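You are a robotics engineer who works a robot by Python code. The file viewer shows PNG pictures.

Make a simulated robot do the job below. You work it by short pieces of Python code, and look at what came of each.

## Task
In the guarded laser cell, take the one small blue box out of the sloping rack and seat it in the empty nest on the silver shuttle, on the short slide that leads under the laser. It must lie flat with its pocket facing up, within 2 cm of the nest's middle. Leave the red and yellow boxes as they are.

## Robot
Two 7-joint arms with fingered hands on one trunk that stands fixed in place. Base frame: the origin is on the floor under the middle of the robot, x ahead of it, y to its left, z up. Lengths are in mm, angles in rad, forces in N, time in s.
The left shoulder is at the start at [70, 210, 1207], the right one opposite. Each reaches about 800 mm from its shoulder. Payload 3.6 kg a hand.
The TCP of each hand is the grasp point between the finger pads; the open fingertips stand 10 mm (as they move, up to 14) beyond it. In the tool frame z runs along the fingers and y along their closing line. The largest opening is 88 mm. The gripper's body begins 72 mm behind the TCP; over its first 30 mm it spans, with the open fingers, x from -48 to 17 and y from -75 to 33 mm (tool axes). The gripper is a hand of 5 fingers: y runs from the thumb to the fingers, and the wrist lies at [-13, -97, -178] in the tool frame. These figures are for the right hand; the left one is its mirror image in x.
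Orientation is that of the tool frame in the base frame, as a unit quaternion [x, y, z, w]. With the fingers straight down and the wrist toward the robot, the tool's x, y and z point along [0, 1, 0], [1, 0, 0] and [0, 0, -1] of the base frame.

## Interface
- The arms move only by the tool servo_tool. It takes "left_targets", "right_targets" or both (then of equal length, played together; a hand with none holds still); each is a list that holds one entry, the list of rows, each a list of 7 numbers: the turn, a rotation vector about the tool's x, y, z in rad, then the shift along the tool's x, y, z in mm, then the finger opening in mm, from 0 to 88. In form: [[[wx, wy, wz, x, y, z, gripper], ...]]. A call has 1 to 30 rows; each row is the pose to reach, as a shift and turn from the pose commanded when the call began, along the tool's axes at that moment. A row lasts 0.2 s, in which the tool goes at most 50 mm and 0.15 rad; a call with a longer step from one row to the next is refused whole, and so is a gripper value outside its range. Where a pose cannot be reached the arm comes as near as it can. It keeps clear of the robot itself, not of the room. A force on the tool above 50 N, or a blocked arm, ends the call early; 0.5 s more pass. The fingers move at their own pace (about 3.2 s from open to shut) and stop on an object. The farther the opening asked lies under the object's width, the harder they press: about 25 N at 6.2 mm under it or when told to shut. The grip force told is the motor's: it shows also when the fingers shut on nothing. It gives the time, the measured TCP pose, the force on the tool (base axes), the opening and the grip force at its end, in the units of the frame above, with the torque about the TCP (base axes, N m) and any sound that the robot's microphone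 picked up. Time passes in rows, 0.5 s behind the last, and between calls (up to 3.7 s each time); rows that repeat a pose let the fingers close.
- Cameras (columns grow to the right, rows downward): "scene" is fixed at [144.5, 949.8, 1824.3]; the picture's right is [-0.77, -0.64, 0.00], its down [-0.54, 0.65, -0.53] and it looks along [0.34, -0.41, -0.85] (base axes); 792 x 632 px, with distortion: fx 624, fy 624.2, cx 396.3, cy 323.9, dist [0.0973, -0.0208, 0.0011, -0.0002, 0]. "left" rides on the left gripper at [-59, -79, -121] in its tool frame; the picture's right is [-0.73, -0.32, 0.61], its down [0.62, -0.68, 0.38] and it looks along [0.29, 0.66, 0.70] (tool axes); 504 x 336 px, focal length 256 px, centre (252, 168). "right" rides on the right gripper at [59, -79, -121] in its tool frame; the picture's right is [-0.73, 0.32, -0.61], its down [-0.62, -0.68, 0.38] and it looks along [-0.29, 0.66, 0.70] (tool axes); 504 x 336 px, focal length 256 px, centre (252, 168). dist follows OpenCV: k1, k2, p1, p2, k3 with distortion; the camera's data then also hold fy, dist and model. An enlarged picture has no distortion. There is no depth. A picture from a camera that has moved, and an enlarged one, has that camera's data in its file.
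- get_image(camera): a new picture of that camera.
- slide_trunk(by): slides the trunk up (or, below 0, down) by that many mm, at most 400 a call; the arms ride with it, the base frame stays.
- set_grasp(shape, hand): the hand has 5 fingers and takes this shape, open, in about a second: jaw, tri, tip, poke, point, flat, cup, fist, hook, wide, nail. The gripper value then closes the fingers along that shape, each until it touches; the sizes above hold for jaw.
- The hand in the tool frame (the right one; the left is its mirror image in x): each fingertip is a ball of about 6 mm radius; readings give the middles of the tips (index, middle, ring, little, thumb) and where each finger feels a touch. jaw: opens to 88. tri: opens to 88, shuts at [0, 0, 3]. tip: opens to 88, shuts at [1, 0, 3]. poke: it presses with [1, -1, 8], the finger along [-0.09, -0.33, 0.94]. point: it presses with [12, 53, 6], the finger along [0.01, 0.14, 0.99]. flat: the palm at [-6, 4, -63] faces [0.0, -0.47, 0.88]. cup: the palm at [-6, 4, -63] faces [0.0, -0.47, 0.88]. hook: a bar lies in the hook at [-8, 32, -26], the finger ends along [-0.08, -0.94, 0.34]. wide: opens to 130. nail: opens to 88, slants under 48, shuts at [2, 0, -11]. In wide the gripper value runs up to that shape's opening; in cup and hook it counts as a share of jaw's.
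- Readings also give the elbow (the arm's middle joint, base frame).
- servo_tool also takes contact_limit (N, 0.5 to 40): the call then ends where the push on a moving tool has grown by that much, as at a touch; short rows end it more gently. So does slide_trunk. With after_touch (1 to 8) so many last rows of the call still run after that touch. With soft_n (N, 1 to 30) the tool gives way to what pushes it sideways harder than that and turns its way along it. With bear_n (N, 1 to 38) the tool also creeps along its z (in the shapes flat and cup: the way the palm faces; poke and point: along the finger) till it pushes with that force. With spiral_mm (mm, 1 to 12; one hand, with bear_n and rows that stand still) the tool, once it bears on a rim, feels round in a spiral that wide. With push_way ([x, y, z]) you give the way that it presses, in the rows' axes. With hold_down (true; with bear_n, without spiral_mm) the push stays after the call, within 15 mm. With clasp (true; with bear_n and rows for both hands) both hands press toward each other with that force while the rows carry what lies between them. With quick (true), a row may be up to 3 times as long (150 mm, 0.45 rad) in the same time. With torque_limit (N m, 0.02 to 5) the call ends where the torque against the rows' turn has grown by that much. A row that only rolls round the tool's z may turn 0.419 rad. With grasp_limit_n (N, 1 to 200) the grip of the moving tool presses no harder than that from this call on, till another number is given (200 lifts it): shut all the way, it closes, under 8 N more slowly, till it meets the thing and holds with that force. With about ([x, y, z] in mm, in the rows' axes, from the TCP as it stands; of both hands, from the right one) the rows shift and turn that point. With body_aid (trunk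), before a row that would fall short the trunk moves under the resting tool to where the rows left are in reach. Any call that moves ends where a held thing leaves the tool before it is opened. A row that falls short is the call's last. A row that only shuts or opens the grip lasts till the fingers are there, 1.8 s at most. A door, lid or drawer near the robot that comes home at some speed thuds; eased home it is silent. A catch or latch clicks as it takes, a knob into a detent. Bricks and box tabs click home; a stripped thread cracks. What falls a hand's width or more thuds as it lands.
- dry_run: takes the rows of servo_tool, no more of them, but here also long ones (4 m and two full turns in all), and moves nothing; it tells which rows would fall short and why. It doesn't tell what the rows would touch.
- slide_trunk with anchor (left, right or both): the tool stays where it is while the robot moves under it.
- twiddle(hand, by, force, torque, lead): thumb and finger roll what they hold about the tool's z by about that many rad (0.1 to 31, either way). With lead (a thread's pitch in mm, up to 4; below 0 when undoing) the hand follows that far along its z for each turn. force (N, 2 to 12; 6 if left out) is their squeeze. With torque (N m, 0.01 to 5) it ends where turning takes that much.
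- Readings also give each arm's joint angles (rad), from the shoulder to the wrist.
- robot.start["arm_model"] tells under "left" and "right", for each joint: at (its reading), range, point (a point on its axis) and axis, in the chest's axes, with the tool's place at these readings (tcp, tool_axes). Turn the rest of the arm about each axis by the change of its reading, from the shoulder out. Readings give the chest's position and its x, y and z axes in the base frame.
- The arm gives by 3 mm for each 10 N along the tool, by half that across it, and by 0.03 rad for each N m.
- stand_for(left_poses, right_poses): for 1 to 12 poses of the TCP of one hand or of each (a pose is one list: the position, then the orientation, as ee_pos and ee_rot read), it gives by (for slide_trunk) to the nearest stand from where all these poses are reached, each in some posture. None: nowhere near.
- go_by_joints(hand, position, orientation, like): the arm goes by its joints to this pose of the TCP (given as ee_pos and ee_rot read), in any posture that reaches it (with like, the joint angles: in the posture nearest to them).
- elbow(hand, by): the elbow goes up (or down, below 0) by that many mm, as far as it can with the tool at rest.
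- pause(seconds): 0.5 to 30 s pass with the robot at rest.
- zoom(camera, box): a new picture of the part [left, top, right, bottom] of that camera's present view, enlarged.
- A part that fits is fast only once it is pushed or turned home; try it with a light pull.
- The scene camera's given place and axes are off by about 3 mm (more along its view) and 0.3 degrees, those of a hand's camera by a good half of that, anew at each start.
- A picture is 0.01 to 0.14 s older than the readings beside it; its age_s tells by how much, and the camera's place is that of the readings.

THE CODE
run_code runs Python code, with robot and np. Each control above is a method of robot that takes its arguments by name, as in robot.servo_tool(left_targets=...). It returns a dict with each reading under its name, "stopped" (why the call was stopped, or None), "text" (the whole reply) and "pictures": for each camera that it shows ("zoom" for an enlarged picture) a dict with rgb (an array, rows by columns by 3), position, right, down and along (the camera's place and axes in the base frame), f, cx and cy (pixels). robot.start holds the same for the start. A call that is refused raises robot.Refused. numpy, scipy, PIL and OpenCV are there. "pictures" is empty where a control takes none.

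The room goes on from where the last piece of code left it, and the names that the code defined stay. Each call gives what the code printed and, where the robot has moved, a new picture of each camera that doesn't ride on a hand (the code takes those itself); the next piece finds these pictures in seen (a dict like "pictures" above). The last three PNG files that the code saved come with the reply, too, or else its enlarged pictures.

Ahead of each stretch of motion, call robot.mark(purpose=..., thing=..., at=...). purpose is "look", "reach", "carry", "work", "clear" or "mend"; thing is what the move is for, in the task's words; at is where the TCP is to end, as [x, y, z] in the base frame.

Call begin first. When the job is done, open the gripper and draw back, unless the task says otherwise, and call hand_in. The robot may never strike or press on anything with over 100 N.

Request:
begin()

```text
The code runs in /workdir/runs/start0.
time_s: 0.0
left_ee_pos: [335.5, 419.3, 1122.7]
left_ee_rot: [0.706, 0.708, 0.0, 0.0]
left_ft_force: [-1.1, -0.2, 0.5]
left_wrist_torque: [0.01, 0.01, 0.02]
left_gripper_width: 87.8
left_grip_force: 0.1
left_shape: jaw
left_fingertips: [[-5.3, 49.1, 1.8], [9.5, 49.2, 2.7], [22.9, 50.1, 0.0], [36.0, 48.0, -16.4], [-0.1, -50.5, 0.5]]
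left_joint angles: [0.827, 2.281, -0.801, 2.321, 1.854, -0.742, 0.265]
left_elbow: [-52.6, 456.3, 1346.0]
right_ee_pos: [471.8, 48.8, 1140.7]
right_ee_rot: [0.707, 0.707, 0.0, 0.0]
right_ft_force: [-0.4, -0.6, -0.1]
right_wrist_torque: [0.03, -0.01, 0.0]
right_gripper_width: 87.6
right_grip_force: 0.1
right_shape: jaw
right_fingertips: [[5.7, 49.6, 1.9], [-9.1, 50.3, 3.6], [-22.7, 49.2, 0.1], [-35.9, 48.5, -16.6], [0.4, -49.8, 1.1]]
right_joint angles: [2.1, 0.236, -1.745, 1.857, -1.74, 1.41, -1.496]
right_elbow: [339.3, -253.8, 1356.9]
trunk travel left (down, up): [-742.0, 198.0]
chest position: [1.5, 1.5, 1205.6]
chest axes: [[1.0, 0.0004, -0.0016], [-0.0004, 1.0, -0.0015], [0.0016, 0.0015, 1.0]]
at 0 s; pictures: scene
```

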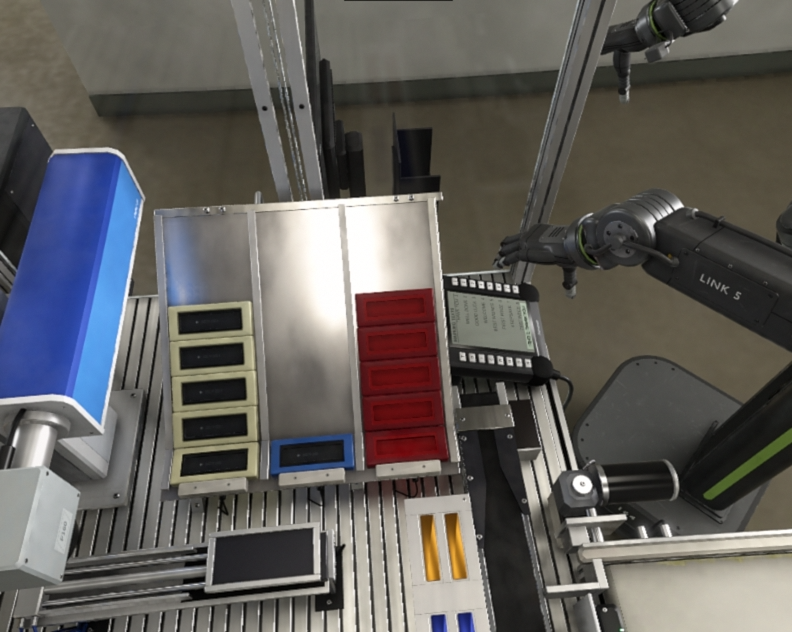

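```python
import numpy as np, cv2
from PIL import Image
print(robot.start.keys())
print(robot.start['arm_model'])
p=robot.start['pictures']['scene']
print({k:v for k,v in p.items() if k!='rgb'})
L=robot.get_image(camera='left');R=robot.get_image(camera='right')
print(L['text'])
Image.fromarray(L['pictures']['left']['rgb']).resize((1008,672)).save('l.png')
Image.fromarray(R['pictures']['right']['rgb']).resize((1008,672)).save('r.png')
z=robot.zoom(camera='scene',box=[160,400,440,630])
Image.fromarray(z['pictures']['zoom']['rgb']).save('z.png')
print({k:v for k,v in z['pictures']['zoom'].items() if k!='rgb'})
```

```text
dict_keys(['stopped', 'text', 'time_s', 'left_ee_pos', 'left_ee_rot', 'left_ft_force', 'left_wrist_torque', 'left_gripper_width', 'left_grip_force', 'left_shape', 'left_fingertips', 'left_joint angles', 'left_elbow', 'right_ee_pos', 'right_ee_rot', 'right_ft_force', 'right_wrist_torque', 'right_gripper_width', 'right_grip_force', 'right_shape', 'right_fingertips', 'right_joint angles', 'right_elbow', 'trunk travel left (down, up)', 'chest position', 'chest axes', 'pictures', 'arm_model'])
{'left': {'at': [0.82764, 2.28132, -0.80023, 2.32181, 1.85371, -0.74159, 0.26459], 'range': [[-1.15192, 2.96706], [-0.40143, 2.56563], [-2.56563, 2.56563], [0.03491, 2.51327], [-2.86234, 2.86234], [-1.41372, 1.41372], [-3.00197, 3.00197]], 'point': [[68.0, 140.5, 0.5], [68.0, 208.5, 0.6], [23.7, 278.2, 41.2], [-54.2, 454.4, 140.3], [42.9, 463.5, 134.6], [234.0, 428.9, 96.2], [267.2, 429.0, 52.3]], 'axis': [[0.0, -1.0, -0.0015], [0.6754, -0.0011, 0.7374], [0.481, -0.7573, -0.4417], [-0.0953, 0.4556, -0.885], [-0.9653, 0.1749, 0.194], [-0.2069, -0.9653, -0.1592], [-0.6041, -0.0019, 0.7969]], 'slides': [False, False, False, False, False, False, False], 'tcp': [331.4, 416.7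, -81.4], 'tool_axes': [[-0.0015, 1.0, 0.0013], [1.0, 0.0015, 0.0028], [0.0028, 0.0013, -1.0]]}, 'right': {'at': [2.09893, 0.23614, -1.7455, 1.85773, -1.74062, 1.41058, -1.49627], 'range': [[-1.15192, 2.96706], [-0.40143, 2.56563], [-2.56563, 2.56563], [0.03491, 2.51327], [-2.86234, 2.86234], [-1.41372, 1.41372], [-3.00197, 3.00197]], 'point': [[68.0, -144.2, 0.0], [68.0, -212.1, -0.1], [145.2, -233.7, 45.1], [333.7, -256.2, 149.6], [363.0, -163.1, 147.2], [370.4, 31.9, 113.6], [403.6, 32.0, 69.8]], 'axis': [[0.0, -1.0, -0.0015], [0.5053, 0.0013, -0.8629], [0.839, -0.2346, 0.4909], [-0.4625, 0.1677, 0.8706], [0.0374, 0.9848, -0.1698], [-0.7949, -0.0736, -0.6023], [0.6038, 0.0016, -0.7971]], 'slides': [False, False, False, False, False, False, False], 'tcp': [467.7, 44.9, -64.0], 'tool_axes': [[-0.0003, 1.0, 0.0019], [1.0, 0.0003, 0.0025], [0.0025, 0.0019, -1.0]]}}
{'position': array([ 144.5,  949.8, 1824.3]), 'right': array([-0.772 , -0.6356,  0.    ]), 'down': array([-0.5377,  0.653 , -0.5334]), 'along': array([ 0.339 , -0.4118, -0.8459]), 'f': 624.0, 'cx': 396.3, 'cy': 323.9, 'fy': 624.2, 'dist': array([ 0.0973, -0.0208,  0.0011, -0.0002,  0.    ]), 'model': 'radial', 'age_s': 0.083}
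taken
{'position': array([ 144.5,  949.8, 1824.3]), 'right': array([-0.772 , -0.6356,  0.    ]), 'down': array([-0.5377,  0.653 , -0.5334]), 'along': array([ 0.339 , -0.4118, -0.8459]), 'f': 1759.8, 'cx': 662.8, 'cy': -211.2, 'age_s': 0.083}
at 0 s; pictures: l.png, r.png, z.png
```

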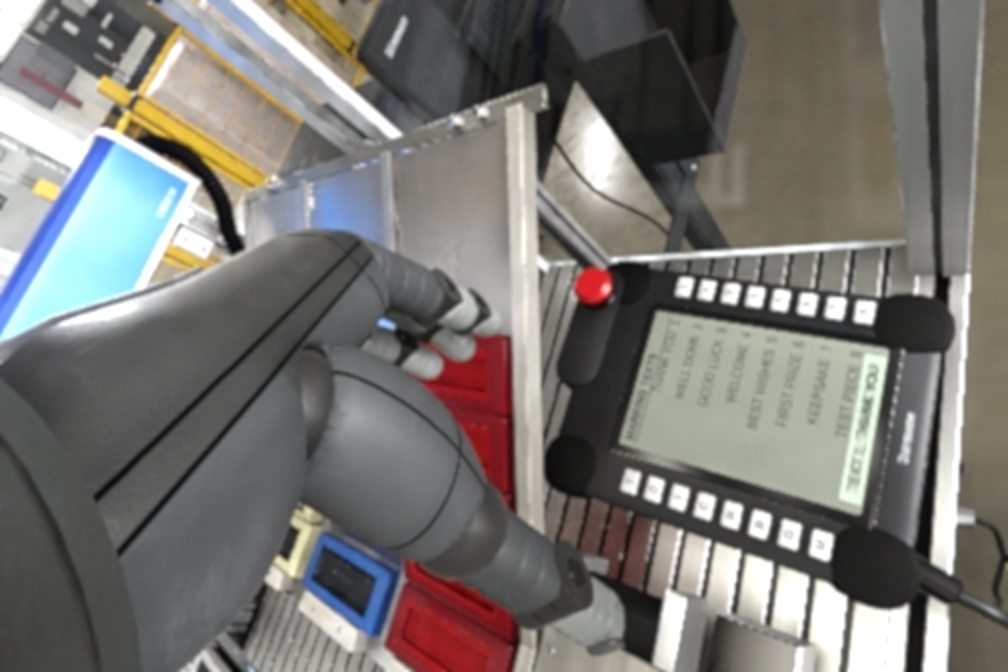

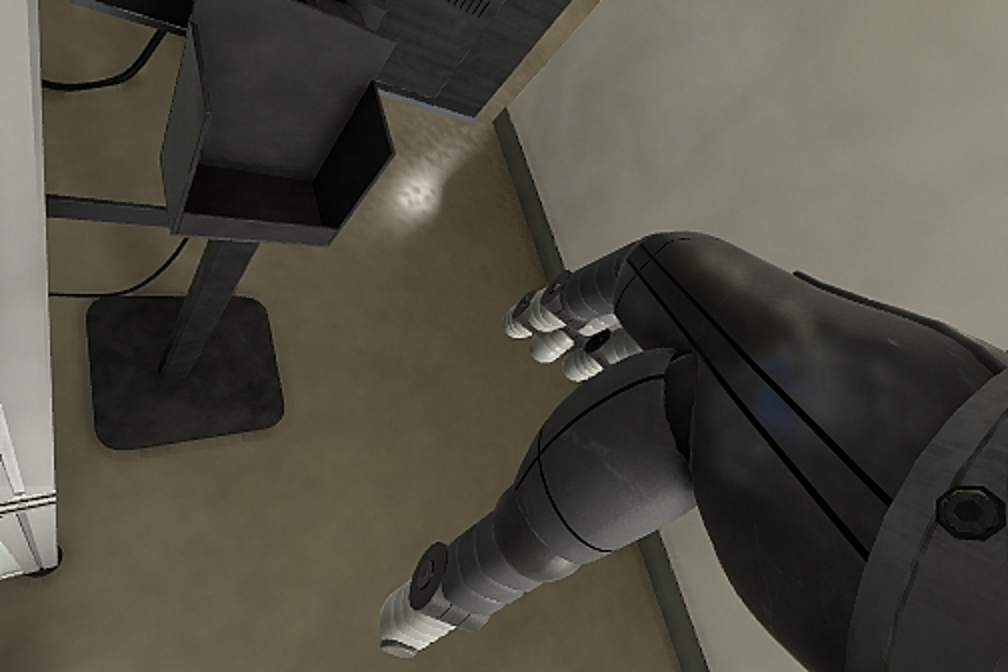

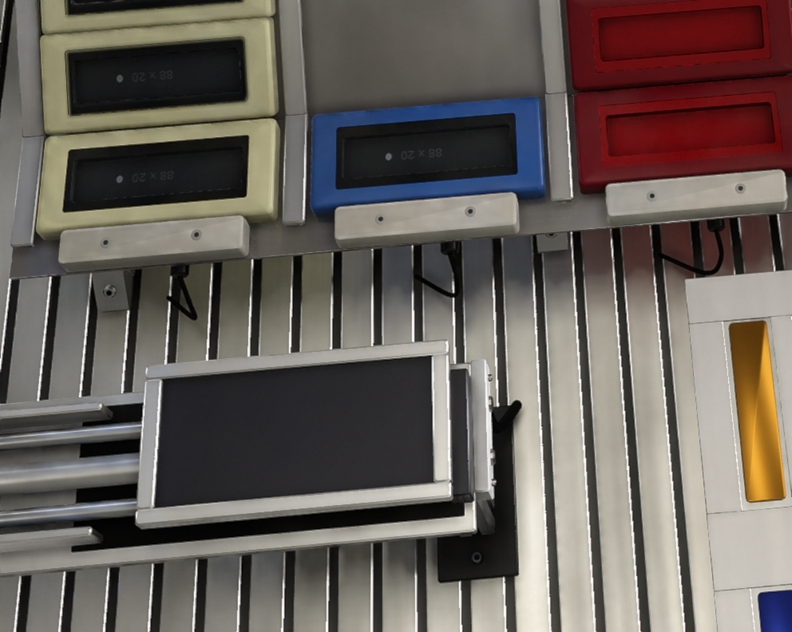

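```python
Z={}
def zm(name,cam,box):
    z=robot.zoom(camera=cam,box=box)['pictures']['zoom'];Z[name]=z
    Image.fromarray(z['rgb']).save(name+'.png');print(name,z['rgb'].shape,{k:v for k,v in z.items() if k!='rgb'});return z
zm('sbox','scene',[250,405,375,505])
zm('snest','scene',[190,495,360,631])
zm('lbox','left',[110,236,260,336])
Z['l0']=L['pictures']['left'];Z['s0']=p
```

```text
sbox (632, 792, 3) {'position': array([ 144.5,  949.8, 1824.3]), 'right': array([-0.772 , -0.6356,  0.    ]), 'down': array([-0.5377,  0.653 , -0.5334]), 'along': array([ 0.339 , -0.4118, -0.8459]), 'f': 3979.9, 'cx': 926.5, 'cy': -512.7, 'age_s': 0.083}
snest (632, 792, 3) {'position': array([ 144.5,  949.8, 1824.3]), 'right': array([-0.772 , -0.6356,  0.    ]), 'down': array([-0.5377,  0.653 , -0.5334]), 'along': array([ 0.339 , -0.4118, -0.8459]), 'f': 2954.4, 'cx': 960.0, 'cy': -791.9, 'age_s': 0.083}
lbox (336, 504, 3) {'position': array([ 256.7,  361.7, 1243.2]), 'right': array([-0.3203, -0.7285, -0.6056]), 'down': array([-0.682 ,  0.621 , -0.3861]), 'along': array([ 0.6574,  0.2894, -0.6958]), 'f': 859.4, 'cx': 477.1, 'cy': -228.5, 'age_s': 0.042}
at 0 s; pictures: sbox.png, snest.png, lbox.png
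```

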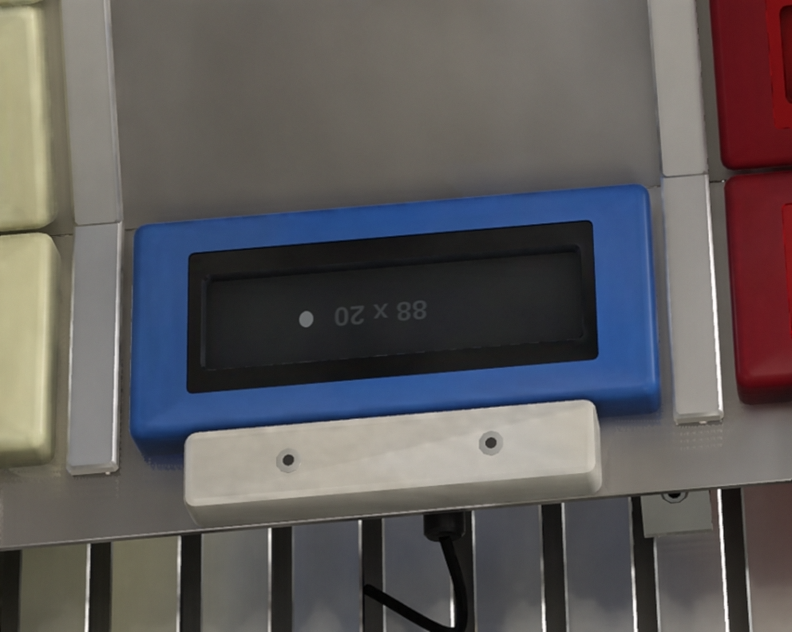

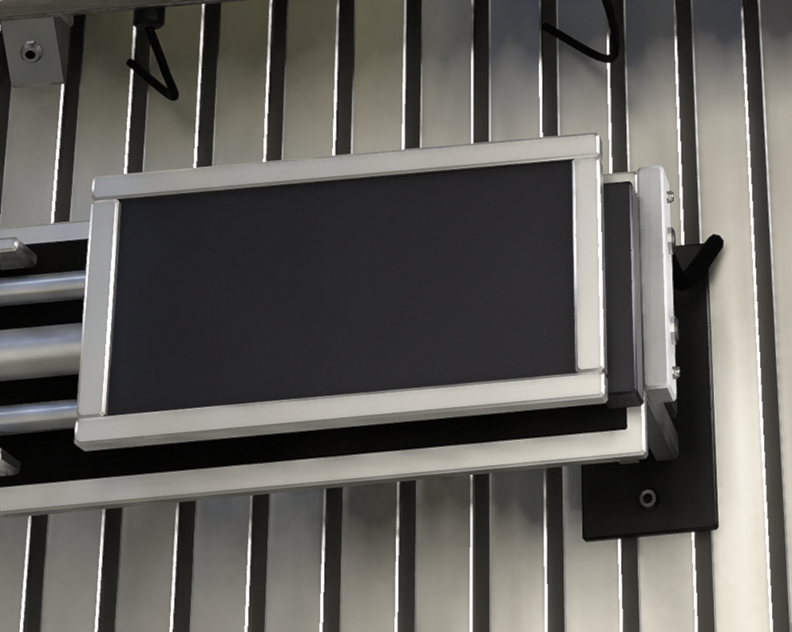

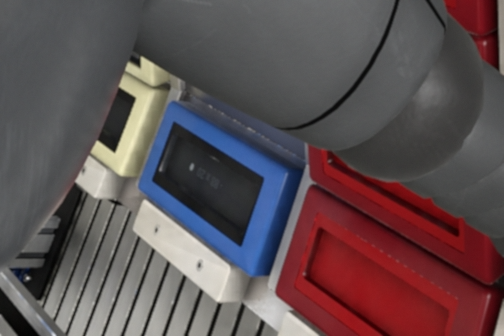

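```python
z=zm('lbox2','left',[135,256,225,336])
Image.fromarray(z['rgb']).resize((1512,1008),Image.BICUBIC).save('lbox2.png')
def ray(c,uv):
    u,v=uv
    if 'dist' in c:
        K=np.array([[c['f'],0,c['cx']],[0,c.get('fy',c['f']),c['cy']],[0,0,1]])
        x,y=cv2.undistortPoints(np.array([[[u,v]]],float),K,np.array(c['dist']))[0,0]
    else: x=(u-c['cx'])/c['f'];y=(v-c['cy'])/c['f']
    d=np.array(c['right'])*x+np.array(c['down'])*y+np.array(c['along'])
    return np.array(c['position'],float),d/np.linalg.norm(d)
def tri(*obs):
    A=np.zeros((3,3));b=np.zeros(3);rs=[ray(c,uv) for c,uv in obs]
    for o,d in rs:
        M=np.eye(3)-np.outer(d,d);A+=M;b+=M@o
    X=np.linalg.solve(A,b)
    return X,[round(float(np.linalg.norm(np.cross(X-o,d))),1) for o,d in rs]
def proj(c,X):
    d=np.array(X,float)-c['position'];q=np.array([d@c['right'],d@c['down'],d@c['along']])
    if 'dist' in c:
        K=np.array([[c['f'],0,c['cx']],[0,c.get('fy',c['f']),c['cy']],[0,0,1]])
        return cv2.projectPoints(q[None],np.zeros(3),np.zeros(3),K,np.array(c['dist']))[0][0,0]
    return np.array([c['cx']+c['f']*q[0]/q[2],c['cy']+c['f']*q[1]/q[2]])
def onz(c,uv,z):
    o,d=ray(c,uv);return o+d*(z-o[2])/d[2]
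np.set_printoptions(precision=2,suppress=True)
```

```text
lbox2 (336, 504, 3) {'position': array([ 256.7,  361.7, 1243.2]), 'right': array([-0.3203, -0.7285, -0.6056]), 'down': array([-0.682 ,  0.621 , -0.3861]), 'along': array([ 0.6574,  0.2894, -0.6958]), 'f': 1074.3, 'cx': 554.4, 'cy': -369.6, 'age_s': 0.042}
at 0 s; pictures: lbox2.png
```

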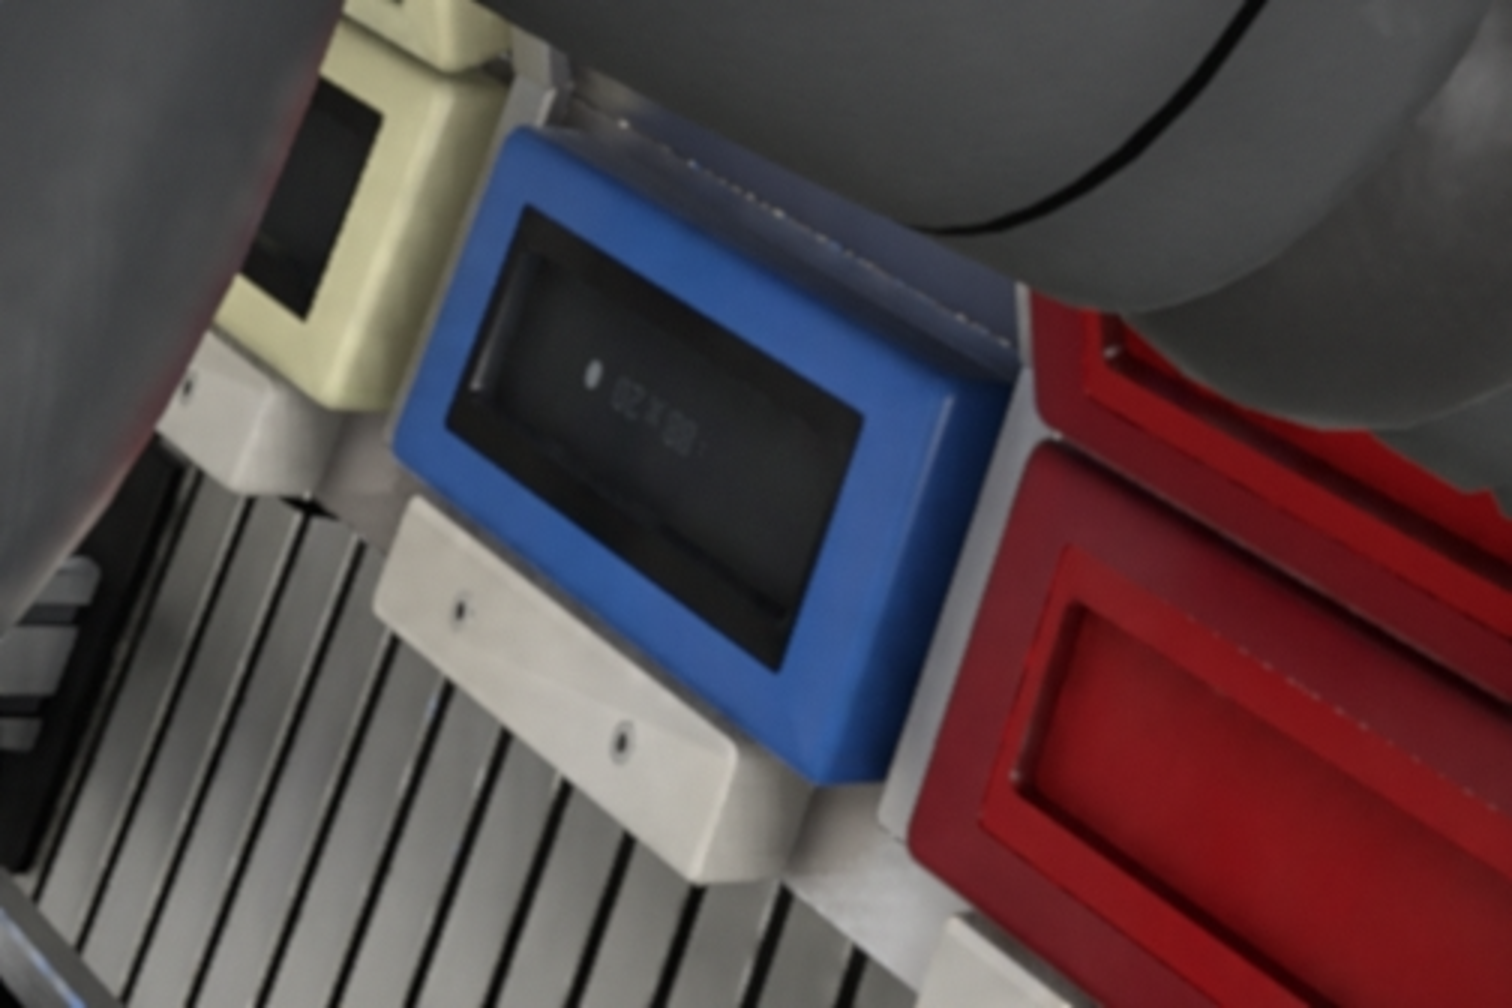

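```python
def l3(u,v): return ((u+.5)/3-.5,(v+.5)/3-.5)
pairs={'blk_TL':((189,254),(527,204)),'blk_TR':((593,220),(864,416)),'blk_BR':((598,358),(779,673)),'blk_BL':((187,393),(445,427)),
'dot':((306,319),(593,374)),'scrL':((288,460),(460,610)),'scrR':((491,443),(621,743)),
'stop_TL':((186,434),(415,495)),'stop_TR':((595,400),(735,742)),'stop_BR':((600,472),(696,880)),'stop_BL':((185,505),(374,607)),
'box_TL':((135,226),(515,128)),'box_TR':((648,184),(955,385)),'box_BR':((657,395),(815,783)),'box_BL':((131,436),(392,447)),
'railR_kinkL':((662,177),(1025,368)),'railR_endL':((675,418),(880,815)),'railL_kinkR':((122,224),(555,92))}
P={}
for k,(a,b) in pairs.items():
    X,e=tri((Z['sbox'],a),(Z['lbox2'],l3(*b)));P[k]=X;print(k,X,e)
for a,b in [('blk_TL','blk_TR'),('blk_BL','blk_BR'),('blk_TL','blk_BL'),('blk_TR','blk_BR'),('box_TL','box_TR'),('box_BL','box_BR'),('box_TL','box_BL'),('box_TR','box_BR'),('scrL','scrR')]:
    d=P[b]-P[a];print(a,b,np.linalg.norm(d),d/np.linalg.norm(d))
```

```text
blk_TL [515.   785.61 903.5 ] [3.0, 3.0]
blk_TR [445.36 716.57 904.34] [3.8, 3.8]
blk_BR [421.18 741.89 903.32] [3.8, 3.8]
blk_BL [490.52 810.86 903.07] [2.9, 2.9]
dot [483.12 778.68 899.56] [3.3, 3.3]
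scrL [459.99 807.61 905.13] [3.3, 3.3]
scrR [425.94 774.09 905.1 ] [3.5, 3.5]
stop_TL [483.16 818.33 903.92] [2.9, 2.9]
stop_TR [414.95 750.38 905.03] [4.5, 4.5]
stop_BR [402.28 762.66 904.09] [4.2, 4.2]
stop_BL [471.26 830.67 903.58] [2.9, 2.9]
box_TL [530.6  788.71 902.07] [2.7, 2.7]
box_TR [441.97 700.35 902.06] [3.9, 3.9]
box_BR [405.04 739.4  901.76] [4.3, 4.3]
box_BL [494.39 826.5  901.48] [3.4, 3.4]
railR_kinkL [442.65 694.66 893.82] [3.4, 3.4]
railR_endL [400.52 738.73 891.71] [4.1, 4.1]
railL_kinkR [537.73 788.65 893.19] [3.2, 3.2]
blk_TL blk_TR 98.06643063804144 [-0.71 -0.7   0.01]
blk_BL blk_BR 97.80110335413444 [-0.71 -0.71  0.  ]
blk_TL blk_BL 35.173069687148896 [-0.7   0.72 -0.01]
blk_TR blk_BR 35.023105342205056 [-0.69  0.72 -0.03]
box_TL box_TR 125.15096414786309 [-0.71 -0.71 -0.  ]
box_BL box_BR 124.77961570598995 [-0.72 -0.7   0.  ]
box_TL box_BL 52.3493752125367 [-0.69  0.72 -0.01]
box_TR box_BR 53.74642413307444 [-0.69  0.73 -0.01]
scrL scrR 47.78339303769047 [-0.71 -0.7  -0.  ]
at 0 s; pictures: none, as the robot has not moved
```

```python
zm('shand','scene',[470,190,630,318])
zm('sright','scene',[440,340,792,631])
zm('sright2','scene',[570,0,720,120]);
```

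```text
shand (632, 792, 3) {'position': array([ 144.5,  949.8, 1824.3]), 'right': array([-0.77, -0.64,  0.  ]), 'down': array([-0.54,  0.65, -0.53]), 'along': array([ 0.34, -0.41, -0.85]), 'f': 3099.7, 'cx': -359.4, 'cy': 661.6, 'age_s': 0.083}
sright (632, 792, 3) {'position': array([ 144.5,  949.8, 1824.3]), 'right': array([-0.77, -0.64,  0.  ]), 'down': array([-0.54,  0.65, -0.53]), 'along': array([ 0.34, -0.41, -0.85]), 'f': 1386.2, 'cx': -76.9, 'cy': -34.2, 'age_s': 0.083}
sright2 (632, 792, 3) {'position': array([ 144.5,  949.8, 1824.3]), 'right': array([-0.77, -0.64,  0.  ]), 'down': array([-0.54,  0.65, -0.53]), 'along': array([ 0.34, -0.41, -0.85]), 'f': 3370.6, 'cx': -908.5, 'cy': 1701.7, 'age_s': 0.083}
at 0 s; pictures: shand.png, sright.png, sright2.png
```

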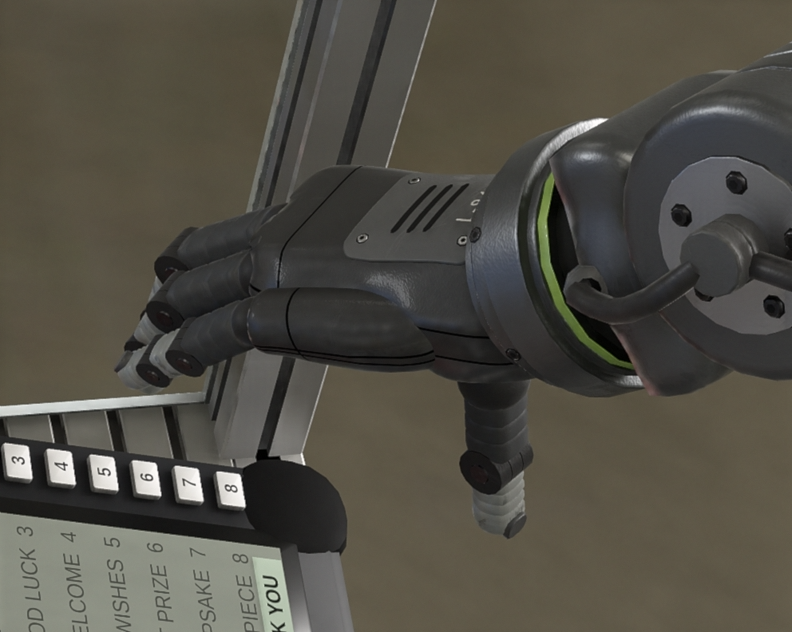

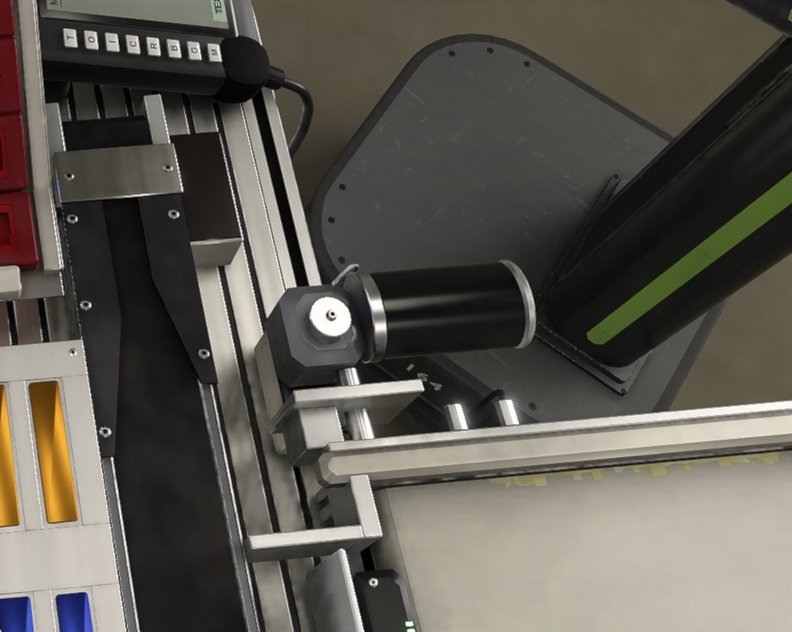

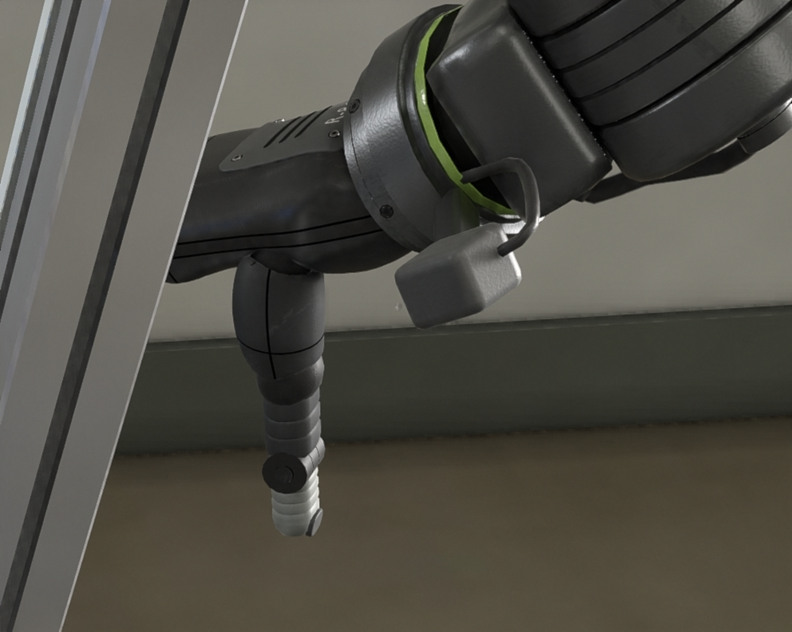

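```python
im=Image.fromarray(Z['sbox']['rgb'])
im.crop((0,180,300,560)).resize((900,1140),Image.BICUBIC).save('a.png')
im.crop((520,140,792,540)).resize((816,1200),Image.BICUBIC).save('b.png')
zm('srack','scene',[140,180,480,520]);
```

```text
srack (632, 792, 3) {'position': array([ 144.5,  949.8, 1824.3]), 'right': array([-0.77, -0.64,  0.  ]), 'down': array([-0.54,  0.65, -0.53]), 'along': array([ 0.34, -0.41, -0.85]), 'f': 1171.6, 'cx': 554.3, 'cy': 268.5, 'age_s': 0.083}
at 0 s; pictures: a.png, b.png, srack.png
```

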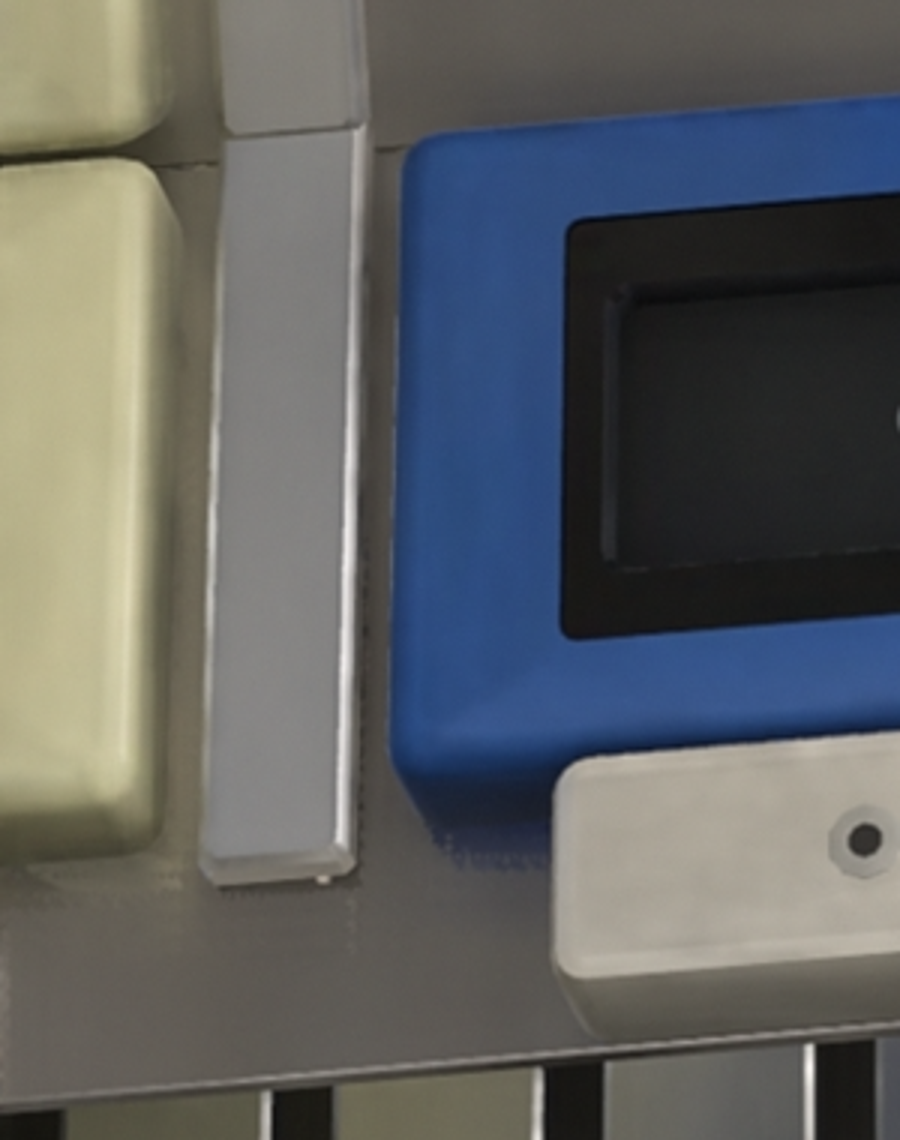

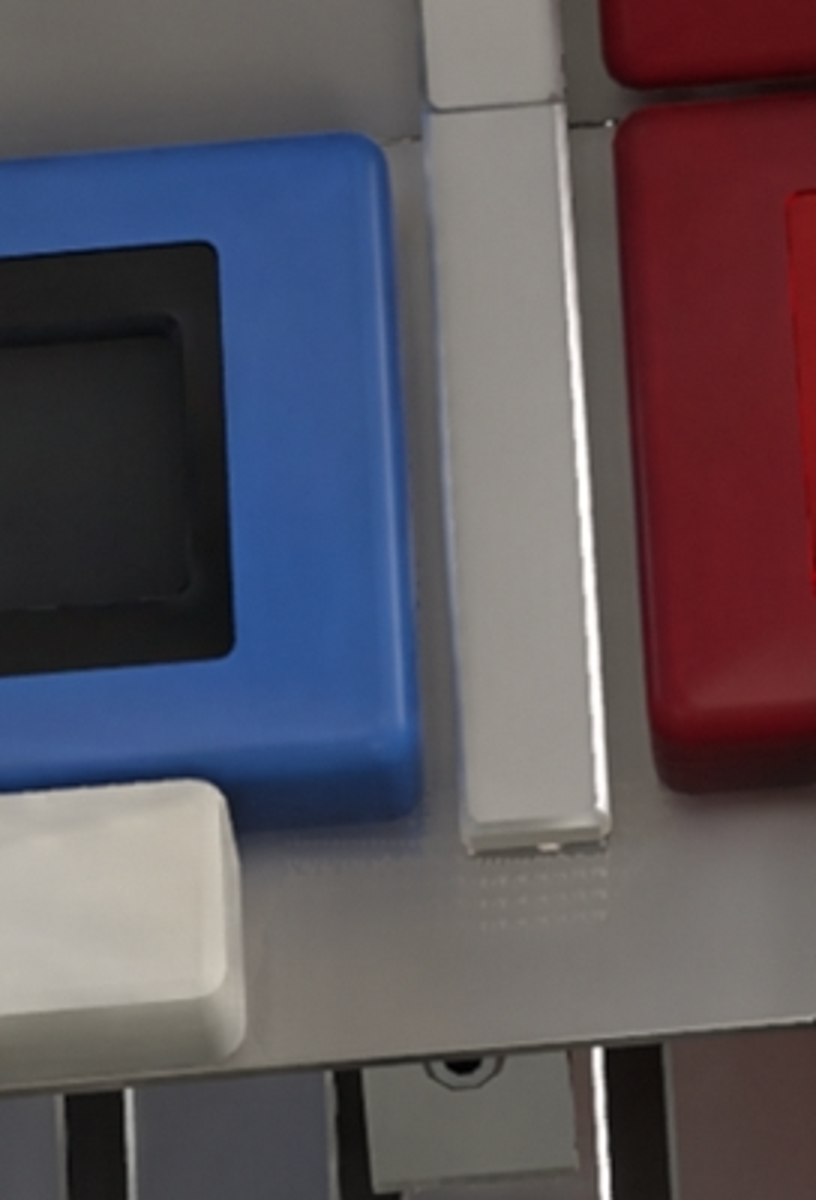

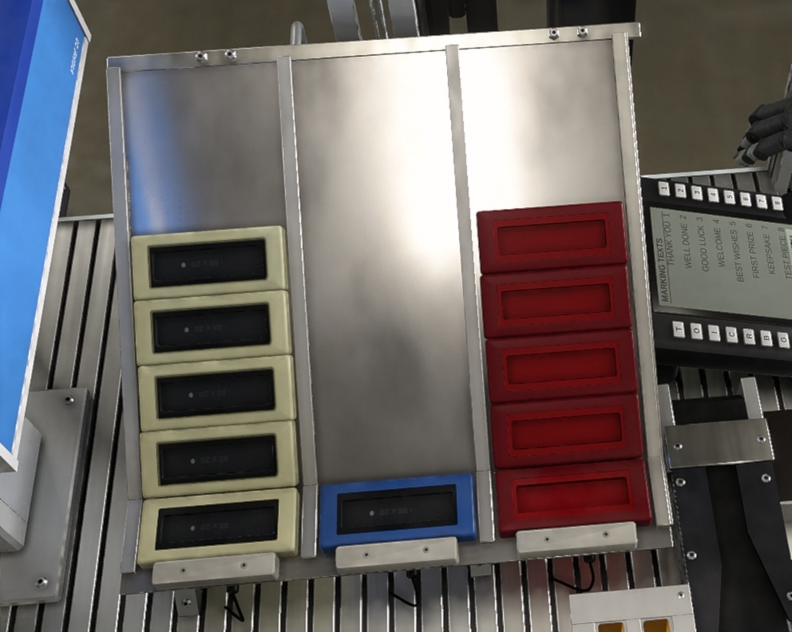

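```python
from scipy.spatial.transform import Rotation as Rot
st=robot.start
def tips(s,h): 
    return np.array(s[h+'_ee_pos'])+Rot.from_quat(s[h+'_ee_rot']).apply(np.array(s[h+'_fingertips']))
print([proj(Z['shand'],t) for t in tips(st,'left')])
print([proj(Z['sright2'],t) for t in tips(st,'right')])
print([proj(Z['l0'],t)*2 for t in tips(st,'left')])
zm('spend','scene',[430,265,590,393])
z=zm('lpend','left',[265,120,490,300]);Image.fromarray(z['rgb']).resize((1512,1008),Image.BICUBIC).save('lpend.png')
z=zm('ltop','left',[40,20,280,180]);Image.fromarray(z['rgb']).resize((1512,1008),Image.BICUBIC).save('ltop.png')
```

```text
[array([176.57, 303.24]), array([146.9 , 336.26]), array([119.01, 357.5 ]), array([106.14, 353.88]), array([465.44, 489.97])]
[array([-37.65, 381.28]), array([-16.32, 362.34]), array([ 11.27, 333.63]), array([ 46.83, 268.63]), array([247.8 , 500.56])]
[array([489.83, 315.32]), array([462.48, 341.53]), array([431.91, 359.3 ]), array([375.79, 369.56]), array([600.1, 606.1])]
spend (632, 792, 3) {'position': array([ 144.5,  949.8, 1824.3]), 'right': array([-0.77, -0.64,  0.  ]), 'down': array([-0.54,  0.65, -0.53]), 'along': array([ 0.34, -0.41, -0.85]), 'f': 3088.0, 'cx': -162.4, 'cy': 291.2, 'age_s': 0.083}
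lpend (336, 504, 3) {'position': array([ 256.7,  361.7, 1243.2]), 'right': array([-0.32, -0.73, -0.61]), 'down': array([-0.68,  0.62, -0.39]), 'along': array([ 0.66,  0.29, -0.7 ]), 'f': 477.5, 'cx': 33.6, 'cy': 89.6, 'age_s': 0.042}
ltop (336, 504, 3) {'position': array([ 256.7,  361.7, 1243.2]), 'right': array([-0.32, -0.73, -0.61]), 'down': array([-0.68,  0.62, -0.39]), 'along': array([ 0.66,  0.29, -0.7 ]), 'f': 537.1, 'cx': 445.2, 'cy': 310.8, 'age_s': 0.042}
at 0 s; pictures: spend.png, lpend.png, ltop.png
```

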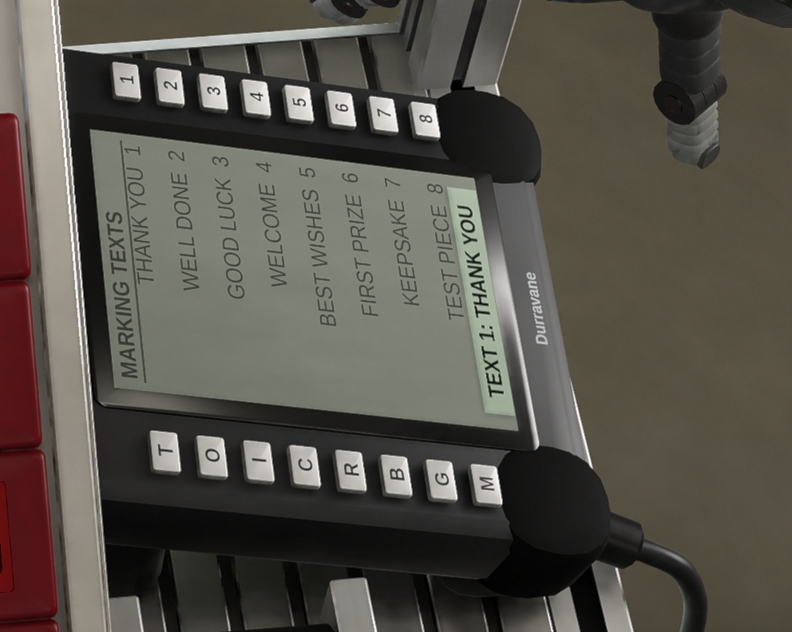

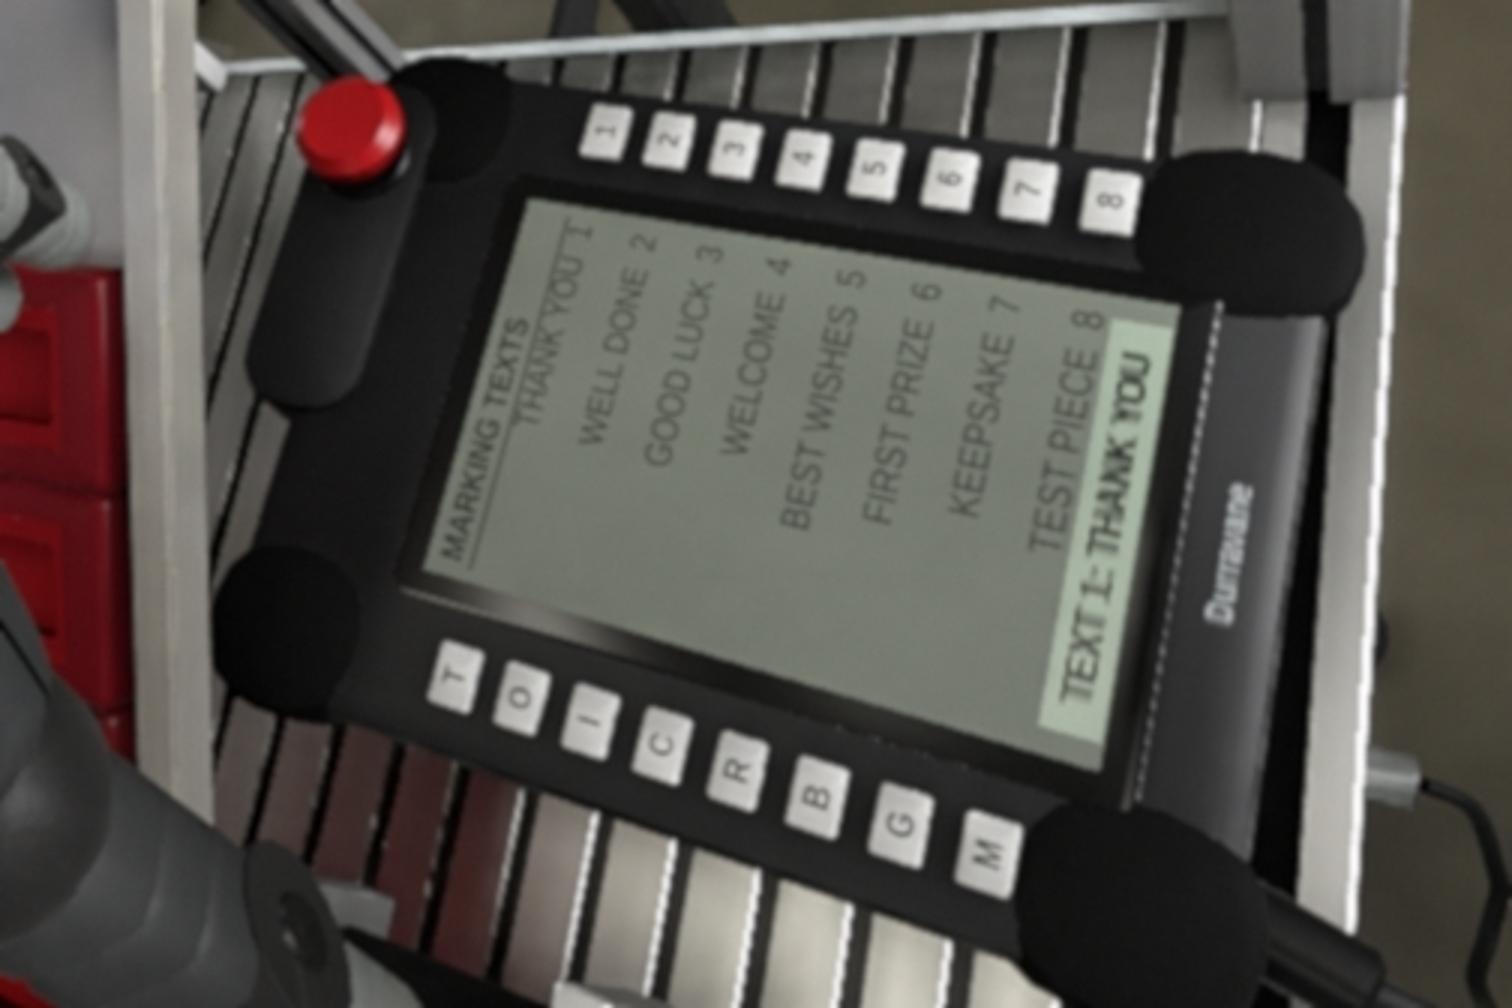

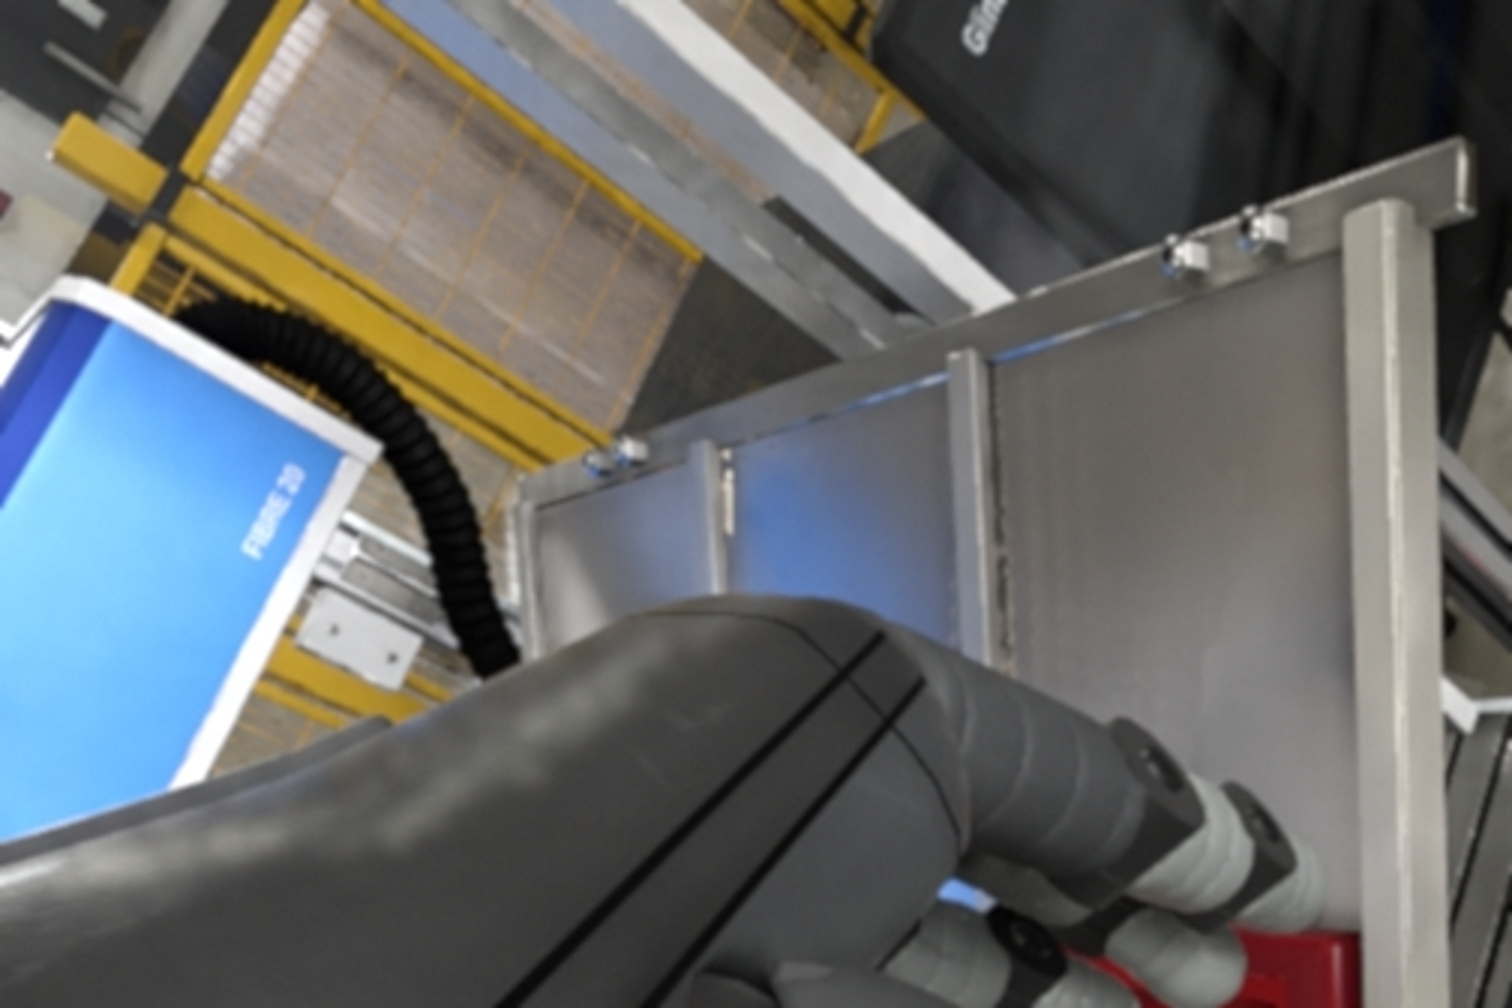

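```python
from scipy.optimize import least_squares
OBS={}
for k,(a,b) in pairs.items():
    if k.startswith(('blk','dot','scr')): OBS[k]=[('sbox',a),('lbox2',l3(*b))]
pp={'k1':((126,80),(606,131)),'k4':((256,97),(804,158)),'k8':((426,119),(1111,201)),'kT':((165,451),(455,678)),'kC':((305,466),(662,745)),'kM':((487,484),(989,853)),
'sc1':((90,129),(527,198)),'sc2':((474,178),(1180,306)),'sc3':((518,431),(1101,772)),'sc4':((114,388),(421,571))}
for k,(a,b) in pp.items(): OBS[k]=[('spend',a),('lpend',l3(*b))]
pt={'b1':((582,32),(1262,230)),'b2':((554,34),(1184,257)),'b3':((231,55),(628,451)),'b4':((201,57),(598,463))}
for k,(a,b) in pt.items(): OBS[k]=[('srack',a),('ltop',l3(*b))]
KNOWN=[('shand',(500,514),tips(st,'left')[4],6.),('sright2',(297,516),tips(st,'right')[4],6.)]
def corr(c,x):
    A=np.array([c['right'],c['down'],c['along']],float).T
    U,_,Vt=np.linalg.svd(A);A=U@Vt
    B=A@Rot.from_rotvec(x[:3]).as_matrix()
    d=dict(c);d['position']=np.array(c['position'])+A@x[3:6];d['right'],d['down'],d['along']=B.T;return d
CAL={'s':np.zeros(6),'l':np.zeros(6)}
def C(n): return corr(Z[n],CAL[n[0]])
def ba():
    ks=list(OBS)
    X0=np.concatenate([tri(*[(C(n),uv) for n,uv in OBS[k]])[0] for k in ks])
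    def f(x):
        cal={'s':x[:6],'l':x[6:12]};cs={n:corr(Z[n],cal[n[0]]) for n in {n for k in ks for n,_ in OBS[k]}|{k[0] for k in KNOWN}}
        r=[x[:3]/0.0052,x[3:6]/np.array([3,3,6]),x[6:9]/0.003,x[9:12]/np.array([1.7,1.7,3])]
        for i,k in enumerate(ks):
            for n,uv in OBS[k]:
                s=cs[n]['f']*(0.0005 if n[0]=='s' else 0.001)*(3 if k in pt else 1)
                r.append((proj(cs[n],x[12+3*i:15+3*i])-uv)/s)
        for n,uv,X,s in KNOWN: r.append((proj(cs[n],X)-uv)/s)
        return np.concatenate(r)
    s=least_squares(f,np.r_[CAL['s'],CAL['l'],X0],x_scale='jac')
    CAL['s']=s.x[:6];CAL['l']=s.x[6:12]
    cov=np.linalg.inv(s.jac.T@s.jac);sd=np.sqrt(np.diag(cov))
    print('cost',s.cost,len(s.fun)-len(s.x),'scene',np.degrees(s.x[:3]),s.x[3:6],'left',np.degrees(s.x[6:9]),s.x[9:12])
    for i,k in enumerate(ks): P[k]=s.x[12+3*i:15+3*i];print(k,P[k],sd[12+3*i:15+3*i])
ba()
for k,(a,b) in pairs.items():
    X,e=tri((C('sbox'),a),(C('lbox2'),l3(*b)));P[k]=X;print(k,X,e)
for a,b in [('blk_TL','blk_TR'),('blk_BL','blk_BR'),('blk_TL','blk_BL'),('blk_TR','blk_BR'),('box_TL','box_TR'),('box_BL','box_BR'),('box_TL','box_BL'),('box_TR','box_BR'),('scrL','scrR')]:
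    d=P[b]-P[a];print(a,b,np.linalg.norm(d),d/np.linalg.norm(d),np.degrees(np.arctan2(d[1],d[0])))
```

```text
cost 4.826035997295434 25 scene [ 0.16 -0.42 -0.36] [-1.82 -1.94  3.86] left [ 0.02 -0.03  0.02] [-0.24 -0.27  1.22]
blk_TL [520.72 787.87 902.45] [2.6  2.79 3.6 ]
blk_TR [451.09 718.27 903.43] [2.17 2.39 3.41]
blk_BR [426.57 743.27 902.8 ] [2.1  2.51 3.43]
blk_BL [495.84 812.82 902.36] [2.5  2.91 3.62]
dot [488.65 780.63 898.69] [2.43 2.74 3.58]
scrL [465.14 809.27 904.6 ] [2.35 2.88 3.57]
scrR [431.13 775.45 904.7 ] [2.16 2.68 3.47]
k1 [510.79 350.9  881.94] [2.37 1.8  3.7 ]
k4 [473.18 317.02 868.5 ] [2.23 1.93 3.94]
k8 [422.48 272.35 851.63] [2.07 2.24 4.41]
kT [403.06 470.38 882.29] [1.8  1.59 3.42]
kC [365.78 436.46 868.61] [1.67 1.58 3.56]
kM [315.71 391.27 851.01] [1.54 1.62 3.78]
sc1 [506.26 379.75 886.  ] [2.31 1.71 3.6 ]
sc2 [394.63 278.91 844.84] [1.91 2.2  4.48]
sc3 [319.89 361.9  844.49] [1.55 1.71 3.96]
sc4 [431.4  463.08 885.55] [1.91 1.59 3.43]
b1 [ 595.8   380.22 1068.81] [3.09 1.84 2.75]
b2 [ 613.    397.75 1069.03] [3.17 1.85 2.76]
b3 [ 809.91  595.51 1070.06] [4.51 2.38 3.17]
b4 [ 828.54  613.38 1069.29] [4.67 2.45 3.23]
blk_TL [520.72 787.88 902.42] [0.2, 0.2]
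blk_TR [451.07 718.27 903.45] [0.1, 0.1]
blk_BR [426.54 743.27 902.82] [0.1, 0.1]
blk_BL [495.85 812.82 902.32] [0.2, 0.2]
dot [488.65 780.63 898.69] [0.0, 0.0]
scrL [465.14 809.27 904.61] [0.0, 0.0]
scrR [431.12 775.45 904.71] [0.0, 0.0]
stop_TL [488.38 820.2  903.26] [0.3, 0.3]
stop_TR [420.23 751.68 904.62] [0.8, 0.8]
stop_BR [407.42 763.78 903.86] [0.6, 0.6]
stop_BL [476.33 832.38 903.07] [0.2, 0.2]
box_TL [536.43 791.11 900.89] [0.4, 0.4]
box_TR [447.78 702.03 901.09] [0.1, 0.1]
box_BR [410.34 740.61 901.4 ] [0.6, 0.6]
box_BL [499.64 828.47 900.77] [0.3, 0.3]
railR_kinkL [448.52 696.33 892.81] [0.4, 0.4]
railR_endL [405.81 739.87 891.4 ] [0.4, 0.4]
railL_kinkR [543.65 791.11 891.91] [0.1, 0.1]
blk_TL blk_TR 98.47495368358867 [-0.71 -0.71  0.01] -135.0188747907286
blk_BL blk_BR 98.18541973265806 [-0.71 -0.71  0.01] -134.89883571552514
blk_TL blk_BL 35.22776248079493 [-0.71  0.71 -0.  ] 134.91693397597936
blk_TR blk_BR 35.02898482270238 [-0.7   0.71 -0.02] 134.44917552433753
box_TL box_TR 125.67480527915787 [-0.71 -0.71  0.  ] -134.86047810604006
box_BL box_BR 125.27517704937243 [-0.71 -0.7   0.01] -135.46538648565775
box_TL box_BL 52.42977356353668 [-0.7   0.71 -0.  ] 134.56585096201937
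box_TR box_BR 53.75855884565221 [-0.7   0.72  0.01] 134.14505995280706
scrL scrR 47.966598563001064 [-0.71 -0.7   0.  ] -135.17222669343585
at 0 s; pictures: none, as the robot has not moved
```

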